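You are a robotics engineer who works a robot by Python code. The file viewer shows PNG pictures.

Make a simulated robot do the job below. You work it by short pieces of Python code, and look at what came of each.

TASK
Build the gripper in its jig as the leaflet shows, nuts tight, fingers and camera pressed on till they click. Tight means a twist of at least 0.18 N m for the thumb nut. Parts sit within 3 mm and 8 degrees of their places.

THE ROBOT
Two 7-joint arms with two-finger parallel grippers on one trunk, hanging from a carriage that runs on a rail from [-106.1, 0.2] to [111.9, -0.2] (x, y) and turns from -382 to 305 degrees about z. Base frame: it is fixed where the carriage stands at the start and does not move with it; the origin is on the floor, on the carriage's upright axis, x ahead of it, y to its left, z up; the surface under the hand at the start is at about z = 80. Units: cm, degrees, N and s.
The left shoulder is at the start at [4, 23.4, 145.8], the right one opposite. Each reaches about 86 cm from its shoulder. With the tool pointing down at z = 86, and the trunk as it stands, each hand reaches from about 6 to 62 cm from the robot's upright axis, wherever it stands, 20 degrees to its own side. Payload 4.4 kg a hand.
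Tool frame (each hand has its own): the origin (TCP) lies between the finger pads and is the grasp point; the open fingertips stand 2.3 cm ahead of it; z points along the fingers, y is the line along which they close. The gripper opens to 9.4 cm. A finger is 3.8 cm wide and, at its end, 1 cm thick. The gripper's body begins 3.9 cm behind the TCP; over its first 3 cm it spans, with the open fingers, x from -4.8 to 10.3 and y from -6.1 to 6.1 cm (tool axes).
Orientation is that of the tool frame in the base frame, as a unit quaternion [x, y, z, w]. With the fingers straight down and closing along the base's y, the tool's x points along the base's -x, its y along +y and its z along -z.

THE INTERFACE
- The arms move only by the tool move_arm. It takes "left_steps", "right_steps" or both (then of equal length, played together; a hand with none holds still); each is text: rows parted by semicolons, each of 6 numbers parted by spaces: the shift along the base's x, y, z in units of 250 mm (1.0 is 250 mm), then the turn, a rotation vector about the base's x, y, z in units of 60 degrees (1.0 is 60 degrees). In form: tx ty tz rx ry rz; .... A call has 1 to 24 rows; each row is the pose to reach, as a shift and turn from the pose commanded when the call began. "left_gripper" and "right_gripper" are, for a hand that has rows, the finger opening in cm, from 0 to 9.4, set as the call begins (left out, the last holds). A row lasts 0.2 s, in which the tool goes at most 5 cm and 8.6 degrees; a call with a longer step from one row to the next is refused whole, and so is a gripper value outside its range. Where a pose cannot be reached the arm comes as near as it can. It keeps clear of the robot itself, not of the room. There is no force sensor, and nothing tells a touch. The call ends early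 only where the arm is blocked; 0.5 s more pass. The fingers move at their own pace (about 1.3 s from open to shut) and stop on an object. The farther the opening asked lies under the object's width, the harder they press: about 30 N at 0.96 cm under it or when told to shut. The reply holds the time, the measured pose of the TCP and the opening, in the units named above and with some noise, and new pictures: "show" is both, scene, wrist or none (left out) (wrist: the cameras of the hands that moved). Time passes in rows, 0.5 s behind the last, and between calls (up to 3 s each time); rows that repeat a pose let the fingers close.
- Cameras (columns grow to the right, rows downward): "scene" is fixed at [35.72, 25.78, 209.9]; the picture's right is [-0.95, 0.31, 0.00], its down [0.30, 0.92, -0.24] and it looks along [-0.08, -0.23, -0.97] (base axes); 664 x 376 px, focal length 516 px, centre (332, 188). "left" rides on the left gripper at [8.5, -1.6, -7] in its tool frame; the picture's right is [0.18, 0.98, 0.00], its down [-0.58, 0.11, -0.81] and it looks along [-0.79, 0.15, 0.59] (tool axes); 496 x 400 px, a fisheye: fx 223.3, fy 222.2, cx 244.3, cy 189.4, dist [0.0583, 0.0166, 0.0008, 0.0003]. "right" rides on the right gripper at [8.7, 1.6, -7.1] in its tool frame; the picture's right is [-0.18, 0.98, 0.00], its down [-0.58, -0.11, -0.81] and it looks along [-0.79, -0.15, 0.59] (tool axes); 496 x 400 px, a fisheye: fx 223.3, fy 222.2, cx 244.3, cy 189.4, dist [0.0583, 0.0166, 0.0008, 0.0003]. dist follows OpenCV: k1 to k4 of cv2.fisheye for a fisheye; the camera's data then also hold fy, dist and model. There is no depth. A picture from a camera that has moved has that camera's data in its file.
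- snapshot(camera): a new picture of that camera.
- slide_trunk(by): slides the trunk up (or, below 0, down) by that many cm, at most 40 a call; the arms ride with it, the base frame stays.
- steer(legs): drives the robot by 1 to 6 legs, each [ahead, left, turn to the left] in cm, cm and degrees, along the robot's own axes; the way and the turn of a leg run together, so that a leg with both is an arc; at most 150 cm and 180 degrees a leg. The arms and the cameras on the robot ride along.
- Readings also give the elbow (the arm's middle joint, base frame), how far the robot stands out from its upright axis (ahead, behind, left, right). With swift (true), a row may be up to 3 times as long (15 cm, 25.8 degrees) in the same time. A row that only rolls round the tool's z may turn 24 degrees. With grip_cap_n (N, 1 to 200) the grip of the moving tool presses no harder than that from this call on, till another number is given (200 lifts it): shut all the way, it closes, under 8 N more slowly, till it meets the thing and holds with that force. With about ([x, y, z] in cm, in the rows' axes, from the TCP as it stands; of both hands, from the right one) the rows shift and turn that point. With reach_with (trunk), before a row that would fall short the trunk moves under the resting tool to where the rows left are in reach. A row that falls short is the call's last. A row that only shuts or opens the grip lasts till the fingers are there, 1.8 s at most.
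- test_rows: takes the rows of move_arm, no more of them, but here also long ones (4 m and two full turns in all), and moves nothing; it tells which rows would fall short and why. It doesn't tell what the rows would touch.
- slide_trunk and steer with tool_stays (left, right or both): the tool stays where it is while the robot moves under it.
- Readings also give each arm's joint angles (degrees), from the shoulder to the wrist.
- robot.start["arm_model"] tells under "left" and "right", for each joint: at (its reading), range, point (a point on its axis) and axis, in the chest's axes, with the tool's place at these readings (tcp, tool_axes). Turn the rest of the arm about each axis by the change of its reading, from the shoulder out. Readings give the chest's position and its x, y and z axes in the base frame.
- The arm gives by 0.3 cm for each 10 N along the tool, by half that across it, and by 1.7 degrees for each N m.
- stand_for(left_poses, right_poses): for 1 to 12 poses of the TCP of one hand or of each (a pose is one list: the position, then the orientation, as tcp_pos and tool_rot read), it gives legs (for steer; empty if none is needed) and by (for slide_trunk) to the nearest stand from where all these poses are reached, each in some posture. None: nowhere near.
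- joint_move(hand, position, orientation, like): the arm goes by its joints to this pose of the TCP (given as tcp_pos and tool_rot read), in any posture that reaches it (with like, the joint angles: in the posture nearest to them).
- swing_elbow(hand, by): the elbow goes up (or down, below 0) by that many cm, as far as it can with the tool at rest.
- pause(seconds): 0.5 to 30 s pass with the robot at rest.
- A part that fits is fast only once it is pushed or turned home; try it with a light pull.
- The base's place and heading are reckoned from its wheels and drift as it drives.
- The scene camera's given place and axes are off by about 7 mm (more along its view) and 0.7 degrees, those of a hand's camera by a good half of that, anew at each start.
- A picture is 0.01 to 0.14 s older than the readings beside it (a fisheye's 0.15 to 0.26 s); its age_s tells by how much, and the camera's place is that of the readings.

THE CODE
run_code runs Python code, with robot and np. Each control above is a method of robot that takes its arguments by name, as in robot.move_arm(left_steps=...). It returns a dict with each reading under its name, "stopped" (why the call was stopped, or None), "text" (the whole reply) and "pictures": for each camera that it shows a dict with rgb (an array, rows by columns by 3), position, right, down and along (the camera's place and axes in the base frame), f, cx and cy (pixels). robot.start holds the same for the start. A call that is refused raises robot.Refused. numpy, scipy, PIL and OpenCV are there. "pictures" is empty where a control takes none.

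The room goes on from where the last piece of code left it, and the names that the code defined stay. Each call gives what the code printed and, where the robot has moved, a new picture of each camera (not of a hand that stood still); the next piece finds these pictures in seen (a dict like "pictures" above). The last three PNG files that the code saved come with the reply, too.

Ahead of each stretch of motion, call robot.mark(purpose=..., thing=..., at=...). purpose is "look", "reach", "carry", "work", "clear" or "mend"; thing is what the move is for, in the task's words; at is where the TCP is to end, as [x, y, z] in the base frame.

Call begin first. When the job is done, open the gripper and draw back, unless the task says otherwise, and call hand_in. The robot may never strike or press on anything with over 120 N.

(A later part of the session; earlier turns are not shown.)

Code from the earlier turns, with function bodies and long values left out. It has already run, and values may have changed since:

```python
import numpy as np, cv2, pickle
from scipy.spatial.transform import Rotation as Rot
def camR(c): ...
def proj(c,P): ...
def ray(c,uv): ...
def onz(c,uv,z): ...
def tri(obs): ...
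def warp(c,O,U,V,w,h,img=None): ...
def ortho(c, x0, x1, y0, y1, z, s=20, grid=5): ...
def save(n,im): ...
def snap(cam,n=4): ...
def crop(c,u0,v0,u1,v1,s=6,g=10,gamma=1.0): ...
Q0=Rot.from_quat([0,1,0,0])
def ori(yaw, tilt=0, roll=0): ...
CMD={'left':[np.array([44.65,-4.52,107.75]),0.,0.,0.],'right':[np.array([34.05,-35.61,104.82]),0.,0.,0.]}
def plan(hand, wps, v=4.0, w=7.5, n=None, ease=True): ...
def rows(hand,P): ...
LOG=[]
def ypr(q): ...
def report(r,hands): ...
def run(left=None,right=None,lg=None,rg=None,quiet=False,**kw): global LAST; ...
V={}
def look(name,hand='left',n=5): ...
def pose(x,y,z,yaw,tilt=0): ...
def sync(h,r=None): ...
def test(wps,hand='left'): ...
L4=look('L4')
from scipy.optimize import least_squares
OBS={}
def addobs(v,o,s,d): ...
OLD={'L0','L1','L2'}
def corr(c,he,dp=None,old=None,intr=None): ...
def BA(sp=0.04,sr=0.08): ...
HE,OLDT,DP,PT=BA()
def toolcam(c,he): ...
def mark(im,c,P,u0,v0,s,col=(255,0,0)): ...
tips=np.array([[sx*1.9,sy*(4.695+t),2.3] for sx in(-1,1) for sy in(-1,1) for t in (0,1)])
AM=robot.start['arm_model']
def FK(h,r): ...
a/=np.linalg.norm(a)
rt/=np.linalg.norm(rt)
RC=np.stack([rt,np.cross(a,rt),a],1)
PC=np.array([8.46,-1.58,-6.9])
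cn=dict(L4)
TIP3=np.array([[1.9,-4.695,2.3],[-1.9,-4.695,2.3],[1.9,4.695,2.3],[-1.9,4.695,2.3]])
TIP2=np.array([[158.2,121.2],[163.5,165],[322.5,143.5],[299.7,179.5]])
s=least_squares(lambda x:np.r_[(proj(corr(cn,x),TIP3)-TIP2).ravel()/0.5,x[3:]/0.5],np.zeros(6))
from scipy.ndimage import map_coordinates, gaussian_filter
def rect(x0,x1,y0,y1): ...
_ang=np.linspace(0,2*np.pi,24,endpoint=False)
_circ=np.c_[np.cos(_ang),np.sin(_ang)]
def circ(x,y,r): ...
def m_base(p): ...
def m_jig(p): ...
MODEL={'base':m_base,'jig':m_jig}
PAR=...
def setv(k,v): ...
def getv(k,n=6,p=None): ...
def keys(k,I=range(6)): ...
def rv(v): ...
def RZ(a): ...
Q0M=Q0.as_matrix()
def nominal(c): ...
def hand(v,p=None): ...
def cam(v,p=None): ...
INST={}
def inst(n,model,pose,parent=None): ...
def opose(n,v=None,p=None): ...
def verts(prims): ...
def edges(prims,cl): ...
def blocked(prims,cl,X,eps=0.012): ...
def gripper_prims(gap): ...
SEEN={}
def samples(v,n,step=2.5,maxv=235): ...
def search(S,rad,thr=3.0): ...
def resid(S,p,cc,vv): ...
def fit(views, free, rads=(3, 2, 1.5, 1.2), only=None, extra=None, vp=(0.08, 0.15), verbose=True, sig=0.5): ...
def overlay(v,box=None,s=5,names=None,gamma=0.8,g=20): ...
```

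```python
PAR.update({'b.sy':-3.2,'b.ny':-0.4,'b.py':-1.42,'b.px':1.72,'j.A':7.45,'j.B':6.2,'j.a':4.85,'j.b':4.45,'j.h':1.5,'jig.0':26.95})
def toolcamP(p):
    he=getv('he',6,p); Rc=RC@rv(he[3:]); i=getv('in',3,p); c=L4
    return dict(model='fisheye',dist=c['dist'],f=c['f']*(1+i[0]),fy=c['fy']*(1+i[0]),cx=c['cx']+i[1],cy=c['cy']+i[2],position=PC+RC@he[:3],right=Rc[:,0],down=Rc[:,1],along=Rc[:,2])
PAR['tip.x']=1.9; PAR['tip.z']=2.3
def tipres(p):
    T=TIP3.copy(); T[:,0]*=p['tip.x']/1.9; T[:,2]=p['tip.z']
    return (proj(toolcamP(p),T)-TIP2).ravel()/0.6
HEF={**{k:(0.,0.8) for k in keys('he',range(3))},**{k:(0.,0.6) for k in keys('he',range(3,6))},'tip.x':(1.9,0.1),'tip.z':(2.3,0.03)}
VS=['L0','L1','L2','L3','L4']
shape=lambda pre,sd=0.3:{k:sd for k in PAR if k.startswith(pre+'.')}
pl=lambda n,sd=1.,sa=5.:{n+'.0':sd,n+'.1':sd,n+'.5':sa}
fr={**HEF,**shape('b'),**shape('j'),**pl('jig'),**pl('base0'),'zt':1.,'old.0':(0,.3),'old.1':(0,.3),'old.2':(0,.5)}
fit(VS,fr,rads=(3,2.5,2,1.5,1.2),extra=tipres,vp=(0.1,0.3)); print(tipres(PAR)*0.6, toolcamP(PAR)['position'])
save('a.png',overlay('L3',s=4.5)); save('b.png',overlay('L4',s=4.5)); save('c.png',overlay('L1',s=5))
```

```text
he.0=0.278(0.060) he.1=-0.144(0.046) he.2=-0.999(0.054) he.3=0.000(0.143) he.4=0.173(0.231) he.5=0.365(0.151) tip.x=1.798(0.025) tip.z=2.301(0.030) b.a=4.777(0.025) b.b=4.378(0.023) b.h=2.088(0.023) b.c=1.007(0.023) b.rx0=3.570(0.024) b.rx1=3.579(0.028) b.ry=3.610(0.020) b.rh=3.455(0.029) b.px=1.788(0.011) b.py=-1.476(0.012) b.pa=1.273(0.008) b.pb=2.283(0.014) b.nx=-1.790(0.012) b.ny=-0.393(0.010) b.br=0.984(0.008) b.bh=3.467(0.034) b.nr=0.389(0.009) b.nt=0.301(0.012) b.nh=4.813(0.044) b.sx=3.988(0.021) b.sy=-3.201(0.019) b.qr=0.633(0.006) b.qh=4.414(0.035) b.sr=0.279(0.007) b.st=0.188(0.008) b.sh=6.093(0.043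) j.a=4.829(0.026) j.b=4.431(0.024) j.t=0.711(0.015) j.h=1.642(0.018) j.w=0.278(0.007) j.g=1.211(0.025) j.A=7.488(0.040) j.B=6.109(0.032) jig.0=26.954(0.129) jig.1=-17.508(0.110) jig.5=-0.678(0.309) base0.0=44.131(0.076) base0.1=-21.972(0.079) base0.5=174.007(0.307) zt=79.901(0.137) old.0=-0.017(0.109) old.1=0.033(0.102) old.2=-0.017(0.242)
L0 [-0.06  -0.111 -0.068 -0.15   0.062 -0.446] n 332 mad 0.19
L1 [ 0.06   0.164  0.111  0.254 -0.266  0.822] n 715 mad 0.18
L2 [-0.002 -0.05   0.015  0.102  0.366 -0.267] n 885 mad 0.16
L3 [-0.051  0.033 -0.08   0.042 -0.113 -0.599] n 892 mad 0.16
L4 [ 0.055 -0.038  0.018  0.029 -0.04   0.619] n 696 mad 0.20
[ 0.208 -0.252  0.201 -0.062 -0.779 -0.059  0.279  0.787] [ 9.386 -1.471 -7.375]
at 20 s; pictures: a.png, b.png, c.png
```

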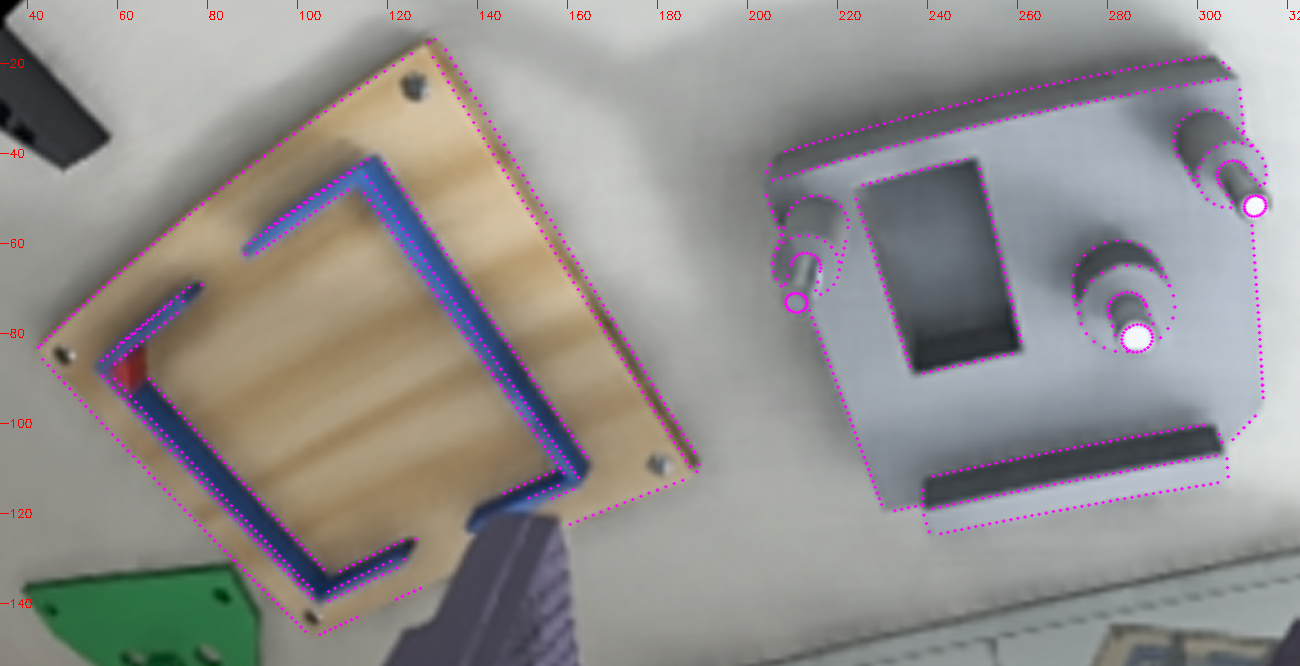

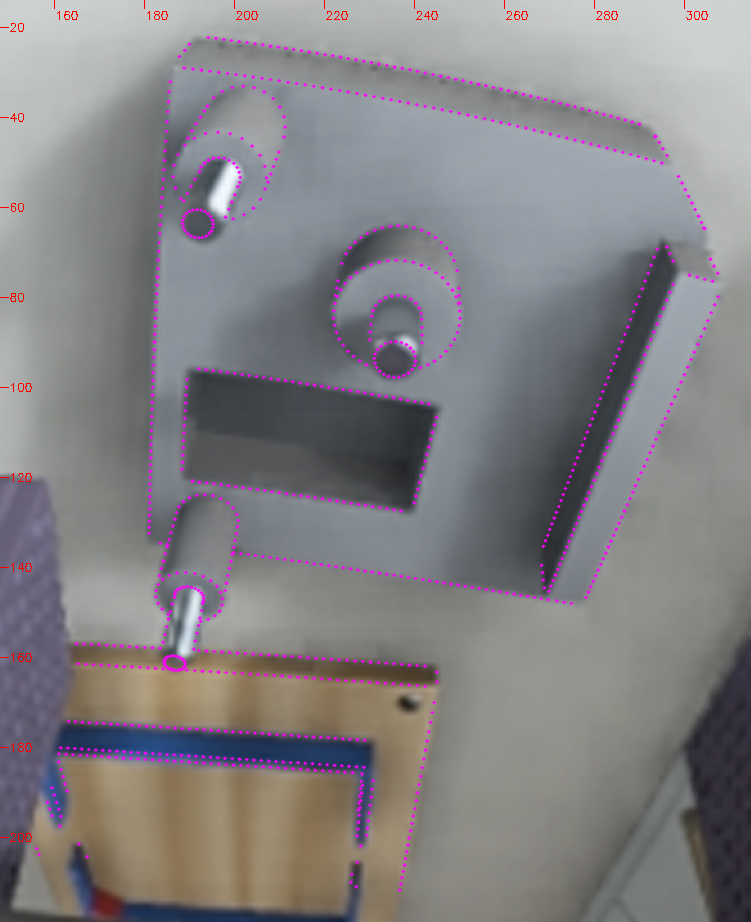

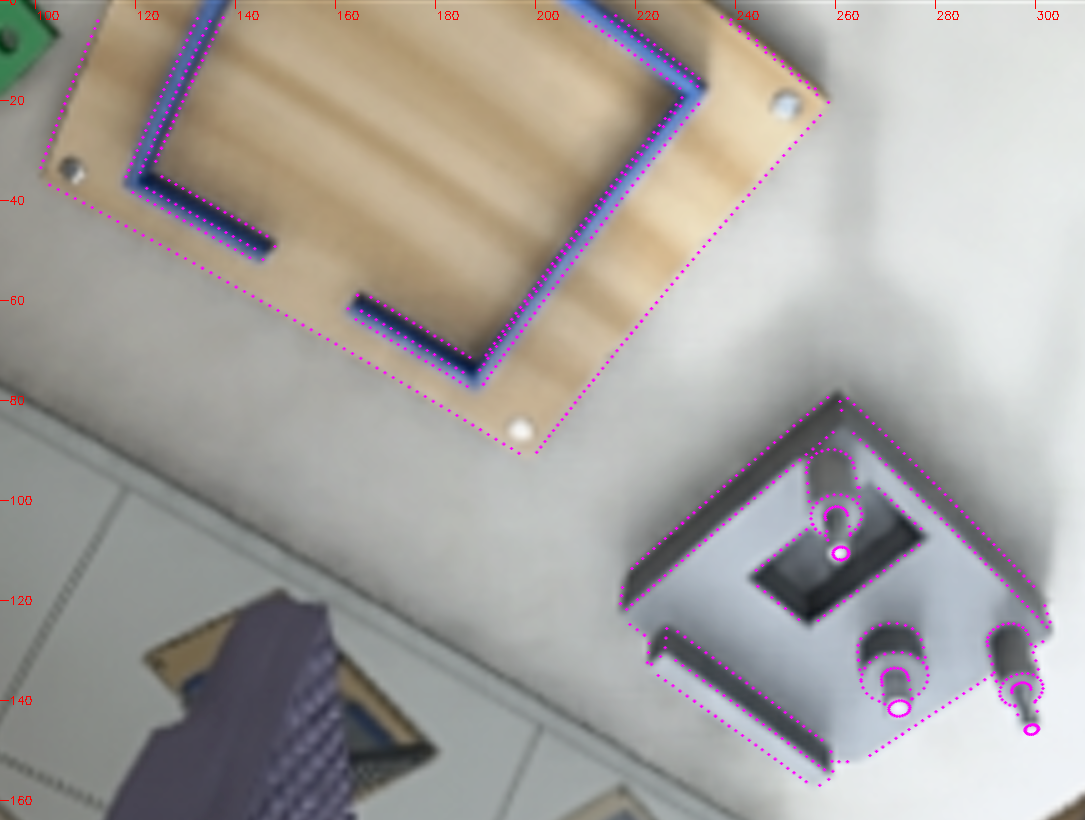

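```python
def hyaw(R): x=R@[1,0,0]; return np.degrees(np.arctan2(-x[1],-x[0]))
def wrap(a): return (a+180)%360-180
def offs(v):
    t,R=hand(v); c=V[v]['cmd']; return np.r_[t-c[0],wrap(hyaw(R)-c[1])]
o=offs('L4'); print(o)
tg=np.array([PAR['base0.0'],PAR['base0.1'],PAR['zt']+1.2+2.3,PAR['base0.5']-360])-o; print(tg)
r=run(left=plan('left',[(tg[0],tg[1],87,tg[3]),tg],v=2.5))
L5=look('L5'); SEEN['L5']=['jig','base0']; hand('L5'); setv('L5',[0,0,0,0,0,0.6])
fit(['L5'],{},vp=(0.15,0.6)); print(offs('L5'),hand('L5')[0],hyaw(hand('L5')[1]))
save('a.png',overlay('L5',s=4))
```

```text
[ 0.126 -0.178  0.069  0.611]
[  44.005  -21.794   83.332 -186.604]
left t 21.1 tcp [44.07, -21.86, 83.19] err [ 0.07 -0.07 -0.14] rot err [-0.01 -0.11 -0.16] gap 9.39 j [41.2, 47.6, -84.6, 84.2, 57.2, -57.3, -80.9] elbow [48.72, 4.23, 118.27] chest z 138.99 stopped None

L5 [ 0.116 -0.177  0.138 -0.438 -0.108 -0.066] n 473 mad 0.23
[ 0.196 -0.214  0.054 -0.2  ] [ 44.201 -22.008  83.386] 173.19574182569903
at 21 s; pictures: scene, left, a.png
```

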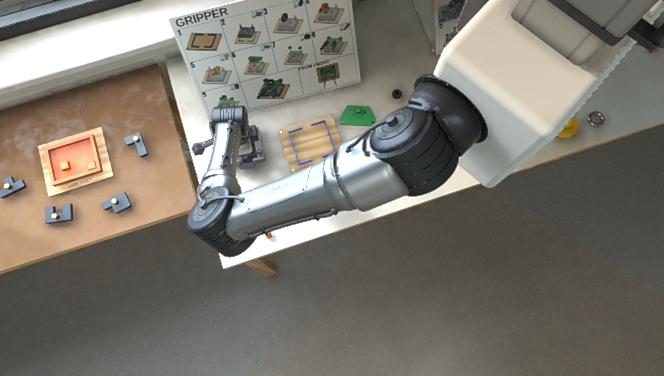

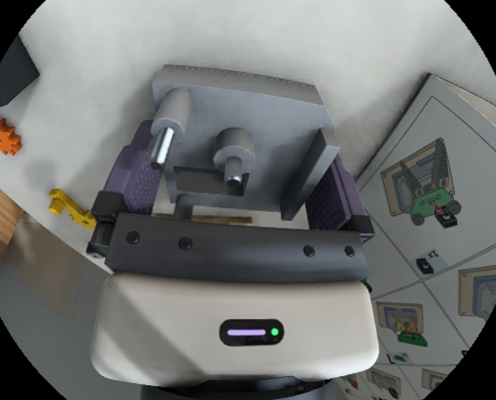

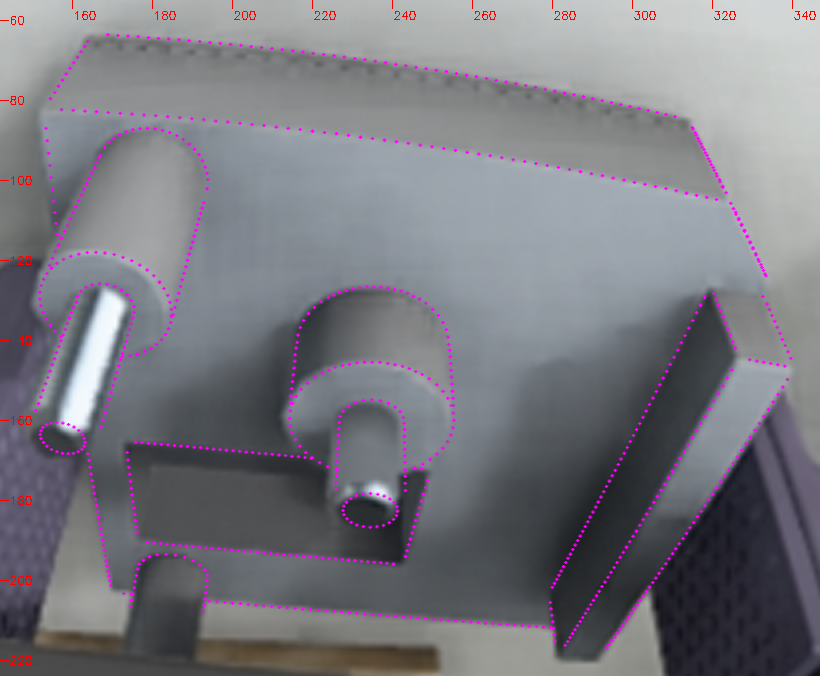

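```python
def here(h='left'): c=CMD[h]; return np.r_[c[0],c[1],c[2],c[3]]
def grip(g,n=1,**kw): return run(left=np.array([here()]*n),lg=g,**kw)
r=grip(0)
L6=look('L6')
if 8.3<r['left_finger_gap']<9.0:
    robot.mark(purpose='carry',thing='base',at=[26.95,-17.5,84.1])
    p=here()
    r=run(left=plan('left',[(p[0],p[1],86,p[3]),(35.5,-19,89,-93),(26.9,-17.45,86.6,-0.7)],v=2.5,w=8.0))
    L7=look('L7')
    save('a.png',crop(L7,0,0,496,230,s=3,g=20))
```

```text
left t 22.4 tcp [44.06, -21.88, 83.18] err [ 0.06 -0.09 -0.15] rot err [-0.01 -0.11 -0.16] gap 8.79 j [41.2, 47.5, -84.6, 84.2, 57.2, -57.3, -80.9] elbow [48.72, 4.23, 118.27] chest z 138.99 stopped None
left t 28.5 tcp [26.95, -17.43, 86.65] err [0.05 0.02 0.05] rot err [0.12 0.34 0.01] gap 8.78 j [8.3, 37.6, -51.8, 110.7, 29.5, -85.3, 113.3] elbow [38.91, 12.41, 108.2] chest z 138.74 stopped None
at 28 s; pictures: scene, left, a.png
```

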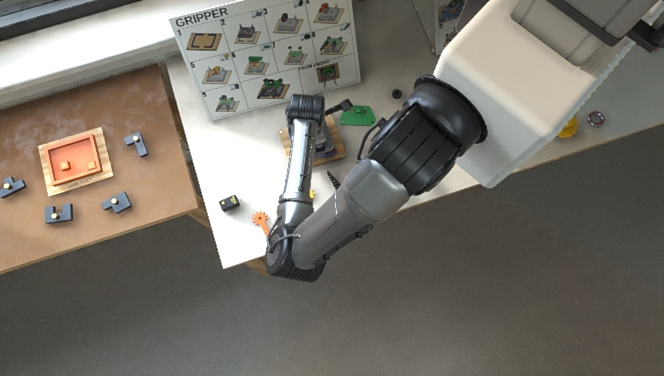

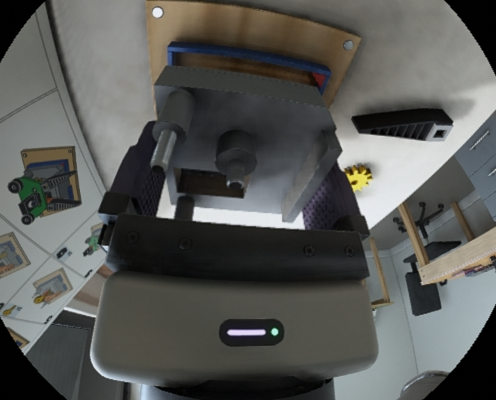

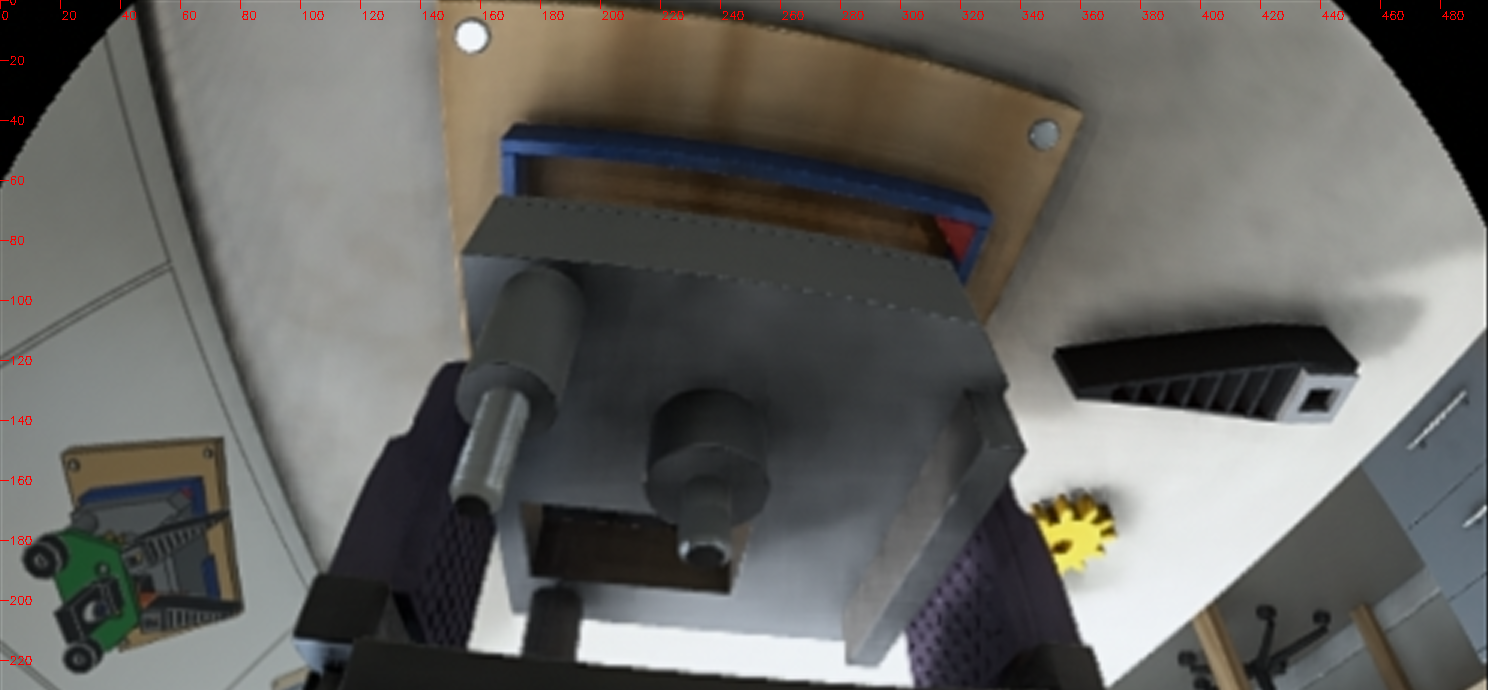

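```python
def relpose(n,v,parent):  # pose of instance n (in view v) expressed for a new parent
    T,R=opose(n,v)
    if parent=='hand': t,Rh=hand(v); Rh=Rh@Q0M.T
    elif parent is None: t,Rh=np.array([0,0,PAR['zt']]),np.eye(3)
    else: t,Rh=opose(parent,v)
    M=Rh.T@R; yaw=np.degrees(np.arctan2(M[1,0]-M[0,1],M[0,0]+M[1,1])); w=Rot.from_matrix(M@RZ(-yaw)).as_rotvec(degrees=True)
    return np.r_[Rh.T@(T-t),w[0],w[1],yaw]
x=relpose('base0','L5','hand'); print(x); x[1]=0; x[3]=0; x[5]=0
inst('baseH','base',x,'hand'); inst('baseH6','base',x,'hand')
SEEN['L6']=['baseH6']; SEEN['L7']=['baseH','jig']
full=lambda n,sd=0.5,sa=3.:{**{k:sd for k in keys(n,range(3))},**{k:sa for k in keys(n,range(3,6))}}
fit(['L6','L7'],{**full('baseH'),**full('baseH6')},rads=(5,4,3,2,1.5),vp=(0.15,0.5))
VS=['L0','L1','L2','L3','L4','L5','L6','L7']
fr={**HEF,**shape('b',0.1),**shape('j',0.1),**pl('jig'),**pl('base0'),'zt':1.,'old.0':(0,.3),'old.1':(0,.3),'old.2':(0,.5),**full('baseH'),**full('baseH6'),'in.0':(0,0.01),'in.1':(0,2),'in.2':(0,2),'b.b':(4.4,0.005),'b.a':(4.8,0.005)}
for n in('baseH','baseH6'): fr.update({n+'.1':(0,0.03),n+'.3':(0,0.3),n+'.5':(0,0.15)})
fit(VS,fr,rads=(2,1.5,1.2),extra=tipres,vp=(0.1,0.3)); print(tipres(PAR)*0.6, toolcamP(PAR)['position'])
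print('base in jig',relpose('baseH','L7','jig'),offs('L7'))
save('a.png',overlay('L7',s=4.5))
```

```text
[ 0.088 -0.055 -3.484 -0.452 -0.245  0.812]
baseH.0=0.076(0.005) baseH.1=0.029(0.004) baseH.2=-3.311(0.005) baseH.3=0.046(0.065) baseH.4=0.001(0.049) baseH.5=0.977(0.052) baseH6.0=0.083(0.004) baseH6.1=0.024(0.005) baseH6.2=-3.324(0.005) baseH6.3=0.054(0.069) baseH6.4=-0.041(0.044) baseH6.5=0.963(0.054)
L6 [ 0. -0.  0.  0.  0. -0.] n 539 mad 0.25
L7 [ 0.003 -0.048  0.024 -0.231 -0.206 -1.142] n 855 mad 0.29
he.0=0.396(0.032) he.1=-0.168(0.045) he.2=-1.004(0.055) he.3=0.047(0.237) he.4=-0.750(0.214) he.5=0.689(0.100) tip.x=1.809(0.025) tip.z=2.301(0.030) b.a=4.800(0.004) b.b=4.398(0.004) b.h=2.077(0.010) b.c=1.015(0.010) b.rx0=3.588(0.010) b.rx1=3.602(0.020) b.ry=3.632(0.006) b.rh=3.460(0.014) b.px=1.800(0.005) b.py=-1.480(0.007) b.pa=1.278(0.004) b.pb=2.298(0.006) b.nx=-1.790(0.006) b.ny=-0.406(0.006) b.br=0.987(0.004) b.bh=3.476(0.014) b.nr=0.390(0.004) b.nt=0.288(0.007) b.nh=4.798(0.016) b.sx=4.001(0.006) b.sy=-3.209(0.006) b.qr=0.636(0.002) b.qh=4.405(0.015) b.sr=0.239(0.002) b.st=0.195(0.004) b.sh=6.104(0.016) j.a=4.856(0.011) j.b=4.455(0.009) j.t=0.728(0.013) j.h=1.670(0.015) j.w=0.287(0.005) j.g=1.217(0.024) j.A=7.516(0.015) j.B=6.141(0.011) jig.0=26.892(0.054) jig.1=-17.351(0.062) jig.5=-0.985(0.173) base0.0=44.118(0.052) base0.1=-21.937(0.053) base0.5=173.682(0.168) zt=79.852(0.065) old.0=0.021(0.084) old.1=0.122(0.082) old.2=0.284(0.207) baseH.0=0.088(0.033) baseH.1=0.023(0.015) baseH.2=-3.313(0.049) baseH.3=-0.251(0.121) baseH.4=-0.090(0.142) baseH.5=0.162(0.102) baseH6.0=0.096(0.033) baseH6.1=0.015(0.015) baseH6.2=-3.325(0.049) baseH6.3=-0.096(0.117) baseH6.4=-0.147(0.139) baseH6.5=0.190(0.102) in.0=-0.003(0.002) in.1=-1.458(0.773) in.2=-0.696(0.942)
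L0 [ 0.004 -0.118 -0.086 -0.134 -0.05  -0.293] n 337 mad 0.19
L1 [ 0.076  0.208  0.107  0.285 -0.135  0.874] n 715 mad 0.17
L2 [-0.077 -0.077  0.008  0.082  0.294 -0.139] n 891 mad 0.17
L3 [-0.082  0.095 -0.088  0.05  -0.186 -0.176] n 892 mad 0.17
L4 [ 0.045 -0.001 -0.001  0.008 -0.101  0.98 ] n 694 mad 0.20
L5 [ 0.093 -0.182  0.06  -0.03  -0.008 -0.064] n 574 mad 0.18
L6 [ 0.  0.  0. -0.  0.  0.] n 538 mad 0.20
L7 [-0.057  0.073 -0.001  0.107 -0.072 -0.649] n 837 mad 0.26
[ 0.175  0.493  0.855  0.504 -0.862 -0.816  0.583  0.382] [ 9.426 -1.359 -7.359]
base in jig [ 0.053  0.     3.434  0.022  0.196 -0.292] [-0.027  0.061 -0.001 -0.739]
at 28 s; pictures: a.png
```

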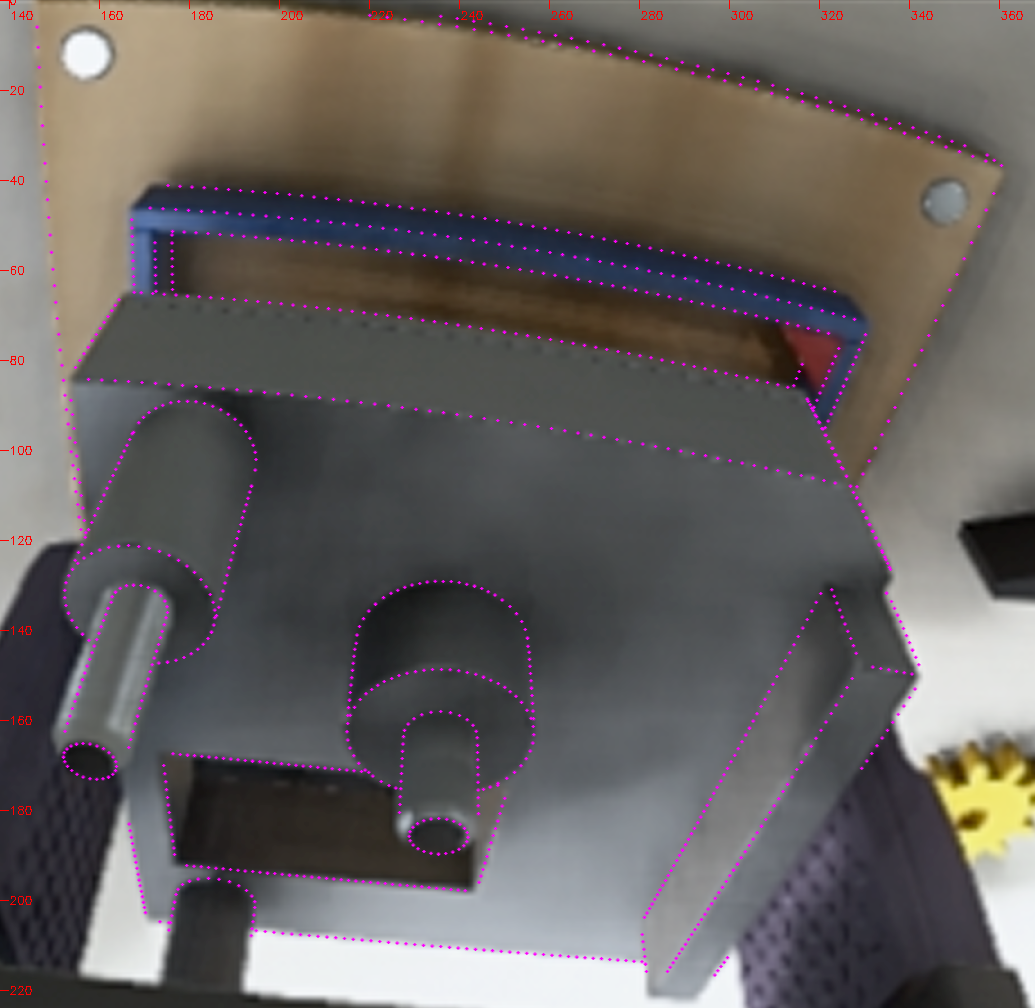

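```python
def rel(dx=0,dy=0,dz=0,dyaw=0): return here()+[dx,dy,dz,dyaw,0,0]
def newview(name,seen,like=None,free={},rads=(4,3,2,1.5,1.2),vp=(0.15,0.6),verbose=True,only=None):
    look(name); SEEN[name]=list(seen); hand(name)
    if like: setv(name,getv(like))
    fit([name],dict(free),rads=rads,vp=vp,verbose=verbose,only=only)
    return V[name]
r=run(left=plan('left',[rel(-0.05,0,-1.55,0.3)],v=0.8))
newview('L8',['baseH','jig'],'L7',full('baseH',0.03,0.2))
print('base in jig',relpose('baseH','L8','jig'),offs('L8'))
save('a.png',overlay('L8',s=4.5))
```

```text
left t 29.1 tcp [26.89, -17.5, 85.1] err [ 0.04 -0.05  0.05] rot err [0.23 0.11 0.06] gap 8.78 j [7.8, 36.7, -52.0, 108.2, 28.7, -83.4, 112.9] elbow [38.33, 12.25, 107.8] chest z 138.74 stopped None
baseH.0=0.087(0.005) baseH.1=0.026(0.004) baseH.2=-3.312(0.005) baseH.3=-0.229(0.064) baseH.4=-0.131(0.049) baseH.5=0.187(0.052)
L8 [-0.018 -0.08  -0.407 -0.286  1.09  -0.764] n 763 mad 0.25
base in jig [-0.031 -0.201  1.519 -0.333  1.12   0.087] [-0.007 -0.122 -0.366 -0.688]
at 29 s; pictures: scene, left, a.png
```

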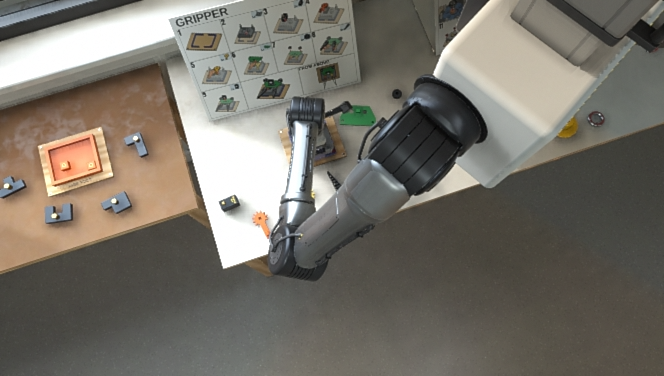

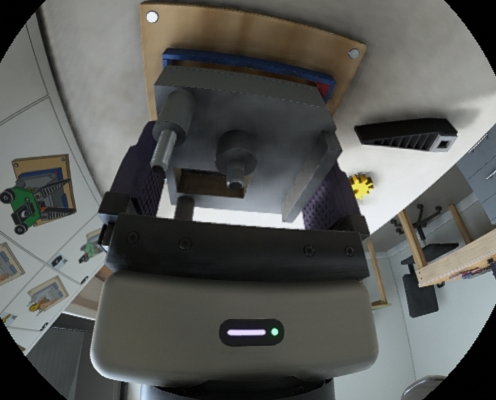

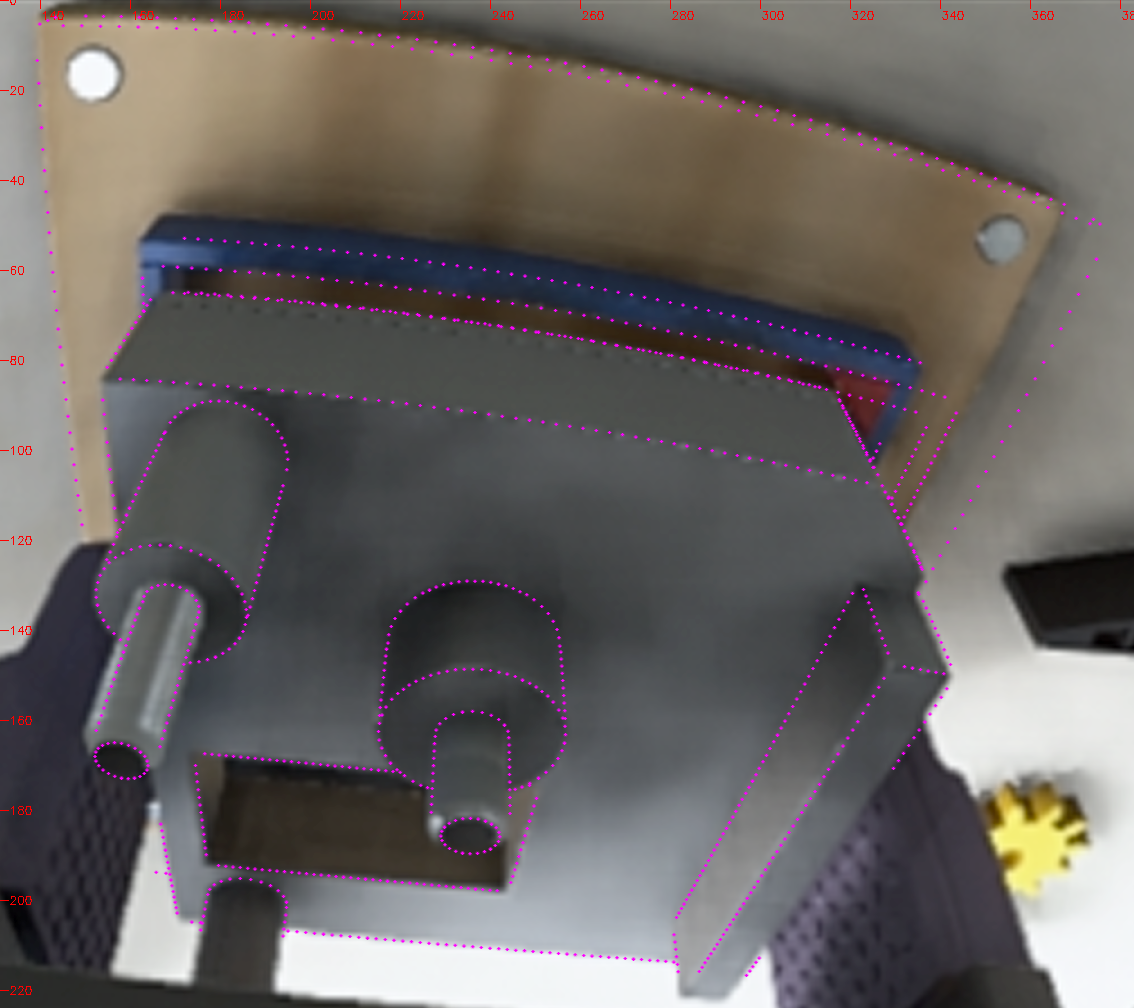

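```python
def coarse(views,ks,ranges,only=None,N=1500,sg=1.0,seed=0):
    rng=np.random.default_rng(seed); D=[]
    for v in views:
        im=V[v]['rgb'].astype(np.float32)
        gx=gaussian_filter(im,(sg,sg,0),order=(0,1,0)); gy=gaussian_filter(im,(sg,sg,0),order=(1,0,0))
        for n in SEEN[v]:
            if only is not None and n not in only: continue
            S=samples(v,n)
            if not len(S['I']): continue
            def U(p):
                W=verts(MODEL[INST[n][0]](p)); T,R=opose(n,v,p)
                return proj(cam(v,p),(W[S['I']]*(1-S['t'][:,None])+W[S['J']]*S['t'][:,None])@R.T+T)
            u0=U(PAR); Jk=[]
            for k in ks: p=dict(PAR); p[k]+=1e-3; Jk.append((U(p)-u0)/1e-3)
            D.append((u0,np.array(Jk),np.c_[-S['d'][:,1],S['d'][:,0]],S['w'],gx,gy))
    def score(X):
        sc=np.zeros(len(X))
        for u0,Jk,nr,w,gx,gy in D:
            u=np.rint(u0+np.einsum('ak,knj->anj',X,Jk)).astype(int); a=np.clip(u[...,0],0,495); b=np.clip(u[...,1],0,399)
            g=np.sqrt(((gx[b,a]*nr[:,0,None]+gy[b,a]*nr[:,1,None])**2).mean(-1)); sc+=(np.sqrt(np.minimum(g,16))*w).sum(1)
        return sc
    R=np.array(ranges,float); X=rng.uniform(-1,1,(N,len(ks)))*R; X[0]=0; sc=score(X); s0=sc[0]
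    for f in(0.25,0.12,0.05):
        top=X[np.argsort(-sc)[:12]]; X=np.r_[top,np.repeat(top,N//24,0)+rng.normal(size=(12*(N//24),len(ks)))*R*f]; sc=score(X)
    b=X[sc.argmax()]
    for k,d in zip(ks,b): PAR[k]+=d
    return b,round(s0),round(sc.max())
def newview(name,seen,like=None,free={},rads=(2,1.5,1.2),vp=(0.15,0.4),verbose=True,only=None,take=True,ref=None):
    if take: look(name)
    SEEN[name]=list(seen); hand(name); setv(name,np.zeros(6))
    st=ref or [n for n in seen if INST[n][1]!='hand']
    if st: coarse([name],keys(name,[0,1,2,5]),[0.3,0.3,0.3,1.2],only=st)
    fit([name],dict(free),rads=rads,vp=vp,verbose=verbose,only=only)
    return V[name]
newview('L8',['baseH','jig'],take=False)
print('base in jig',relpose('baseH','L8','jig'),offs('L8'))
save('a.png',overlay('L8',s=4.5))
```

```text
L8 [-0.087  0.157  0.48  -0.048  0.192 -0.599] n 828 mad 0.25
base in jig [-0.052  0.049  2.407 -0.086  0.224  0.253] [-0.076  0.115  0.521 -0.519]
at 29 s; pictures: a.png
```

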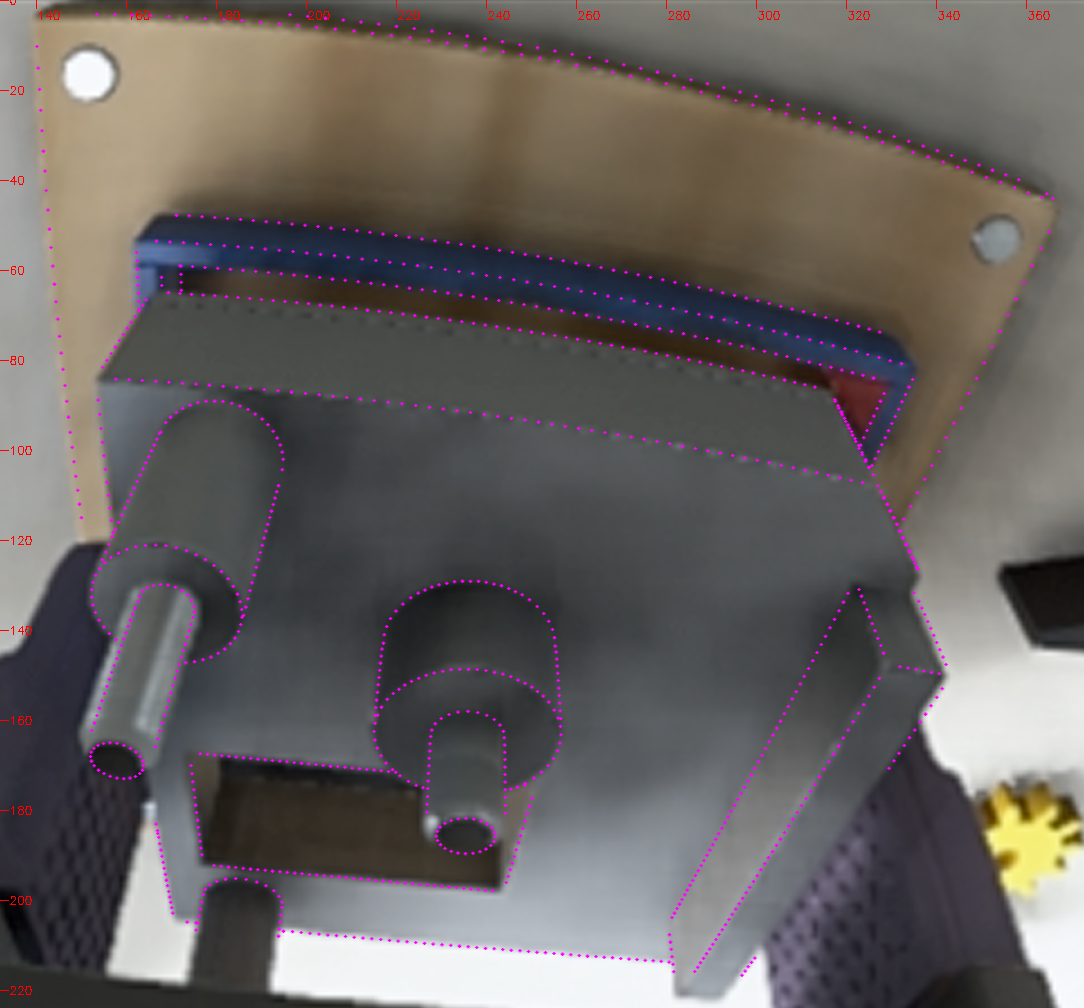

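```python
newview('L8b',['baseH','jig']); print(V['L8b']['position'],V['L8']['position'],V['L8b']['age_s'],V['L8']['age_s'])
print('base in jig',relpose('baseH','L8b','jig'),offs('L8b'))
r=robot.pause(seconds=0.5); LAST=r; report(r,['left'])
newview('L8c',['baseH','jig']); print(V['L8c']['position'])
print('base in jig',relpose('baseH','L8c','jig'),offs('L8c'))
```

```text
L8b [-0.085  0.154  0.475 -0.02   0.21  -0.589] n 829 mad 0.25
[ 18.4  -19.08  92.05] [ 18.4  -19.08  92.05] 0.213 0.213
base in jig [-0.051  0.048  2.402 -0.058  0.242  0.263] [-0.074  0.113  0.516 -0.509]
left t 29.6 tcp [26.87, -17.48, 85.09] err [ 0.02 -0.03  0.04] rot err [0.23 0.11 0.06] gap 8.78 j [7.8, 36.7, -52.0, 108.2, 28.6, -83.3, 112.9] elbow [38.33, 12.25, 107.8] chest z 138.74 stopped None

L8c [-0.104  0.139  0.05  -0.039  0.039 -0.427] n 833 mad 0.26
[ 18.38 -19.06  92.03]
base in jig [-0.073  0.044  1.967 -0.077  0.071  0.414] [-0.107  0.109  0.081 -0.358]
at 30 s; pictures: scene
```

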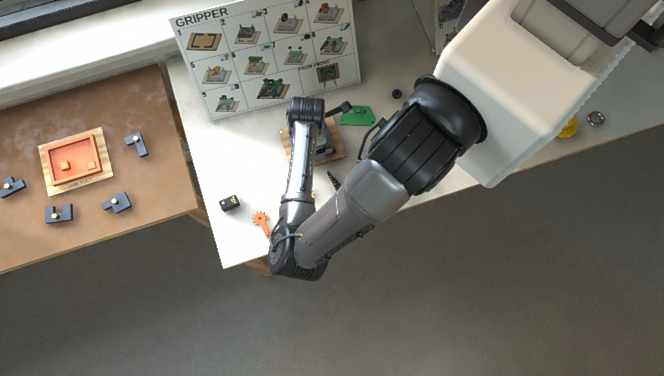

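```python
def settle(P):
    P=np.array(P); prev=P[-2] if len(P)>1 else here()
    return np.r_[P[:-1],[P[-1]+0.04*(prev-P[-1])],P[-1:]]
def go(wps,g=None,v=4.0,w=7.5,st=True,**kw):
    P=plan('left',wps,v=v,w=w)
    return run(left=settle(P) if st else P,lg=g,**kw)
def line(*pts,g=None,st=True,**kw):
    P=np.array(pts); return run(left=settle(P) if st else P,lg=g,**kw)
r=line(rel(0.07,-0.04,-0.08,-0.38),rel(0.07,-0.04,-0.4,-0.38),rel(0.07,-0.04,-0.7,-0.38))
newview('L9',['baseH','jig'],free=full('baseH',0.1,0.5))
print('base in jig',relpose('baseH','L9','jig'),offs('L9'))
save('a.png',overlay('L9',s=4.5))
```

```text
left t 30.7 tcp [26.84, -17.59, 84.38] err [-0.08 -0.1   0.03] rot err [ 0.23  0.34 -0.02] gap 8.78 j [7.8, 36.3, -52.3, 106.7, 28.4, -82.3, 112.1] elbow [37.87, 12.19, 107.77] chest z 138.74 stopped None
baseH.0=0.104(0.007) baseH.1=0.021(0.005) baseH.2=-3.328(0.006) baseH.3=-0.270(0.071) baseH.4=-0.160(0.053) baseH.5=0.209(0.059)
L9 [-0.129  0.139  0.138 -0.044 -0.47  -0.446] n 801 mad 0.29
base in jig [-0.017 -0.055  1.298 -0.107 -0.333 -0.086] [-0.161  0.056  0.128 -0.5  ]
at 31 s; pictures: scene, left, a.png
```

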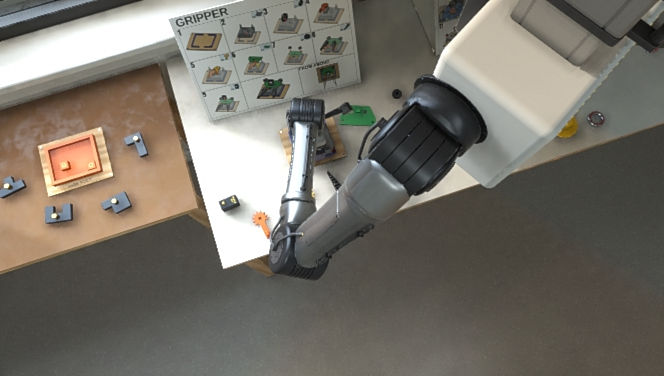

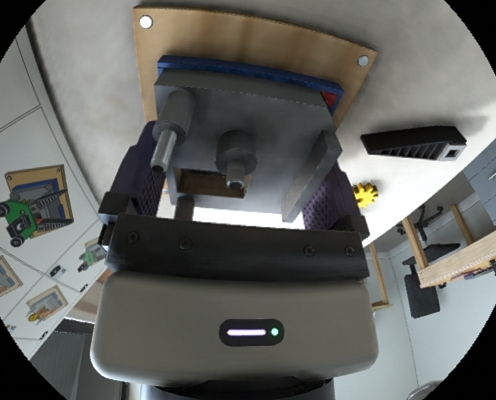

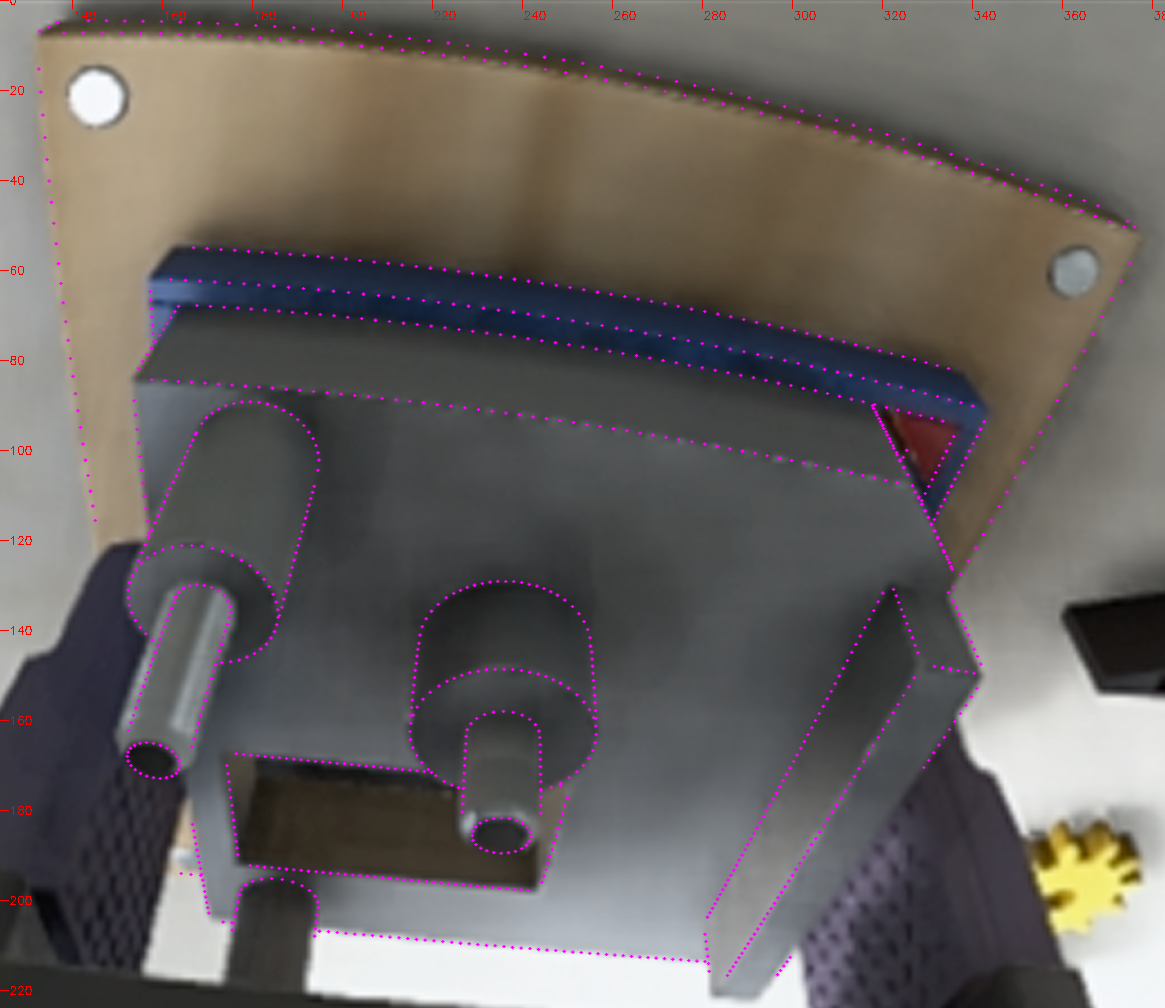

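```python
r=line(rel(0,0.03,-0.3),rel(0,0.03,-0.58),st=False)
robot.mark(purpose='clear',thing='base',at=list(here()[:3]+[0,0,6]))
r=grip(9.4)
inst('base','base',[0,0,PAR['j.t'],0,0,0],'jig')
newview('L10',['base','jig'],free=full('base',0.1,0.5))
def m_servo(p):  # origin: centre of underside, shaft toward +y
    q=p['s.q']; sq=rect(-q,q,-q,q)@RZ(p['s.qa'])[:2,:2].T+[0,p['s.y']]
    return [(rect(-p['s.a'],p['s.a'],-p['s.b'],p['s.b']),0,p['s.h'],'tbvo'),(sq,p['s.h'],p['s.H'],'tbvo')]
MODEL['servo']=m_servo; PAR.update({'s.a':1.2,'s.b':2.22,'s.h':2.9,'s.y':1.08,'s.q':0.3,'s.H':4.4,'s.qa':0.})
inst('servo0','servo',[51.5,-8.6,0,0,0,-92])
for v in('L0','L1','L4','L5'): SEEN[v]=['jig','base0','servo0']
print(coarse(['L0','L1','L4'],keys('servo0',[0,1,5]),[0.6,0.6,6],only=['servo0']))
fit(['L0','L1','L4','L5'],{**pl('servo0'),**shape('s',0.2),'s.qa':5},only=['servo0'],vp=None)
save('a.png',np.hstack([overlay('L0',(185,50,235,110),10,['servo0']),overlay('L1',(335,65,385,125),10,['servo0'])]))
save('b.png',overlay('L10',s=4.5))
```

```text
left t 31.4 tcp [26.98, -17.54, 84.06] err [ 0.06 -0.08  0.29] rot err [ 0.    0.   -0.14] gap 8.78 j [7.7, 36.1, -52.4, 106.4, 27.8, -81.9, 112.1] elbow [37.79, 12.13, 107.73] chest z 138.76 stopped None
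left t 32.3 tcp [26.98, -17.73, 84.08] err [ 0.06 -0.27  0.31] rot err [ 0.11 -0.   -0.14] gap 9.38 j [7.9, 35.9, -52.4, 106.1, 28.0, -82.3, 112.0] elbow [37.85, 12.1, 107.54] chest z 138.74 stopped None
base.0=-0.019(0.009) base.1=-0.040(0.010) base.2=0.833(0.019) base.3=-0.052(0.196) base.4=-0.052(0.196) base.5=-0.653(0.087)
L10 [-0.21   0.108  0.05  -0.132  0.034 -0.324] n 808 mad 0.26
(array([ 0.358, -0.148,  7.133]), 352, 481)
servo0.0=51.830(0.024) servo0.1=-8.807(0.010) servo0.5=-85.446(0.343) s.a=1.231(0.009) s.b=2.230(0.024) s.h=3.047(0.019) s.y=1.080(0.073) s.q=0.332(0.029) s.H=4.350(0.096) s.qa=-2.142(4.498)
L0 [ 0.004 -0.118 -0.086 -0.134 -0.05  -0.293] n 53 mad 0.34
L1 [ 0.076  0.208  0.107  0.285 -0.135  0.874] n 52 mad 0.36
L4 [ 0.045 -0.001 -0.001  0.008 -0.101  0.98 ] n 44 mad 0.09
L5 [ 0.093 -0.182  0.06  -0.03  -0.008 -0.064] n 33 mad 0.08
at 32 s; pictures: scene, left, a.png, b.png
```

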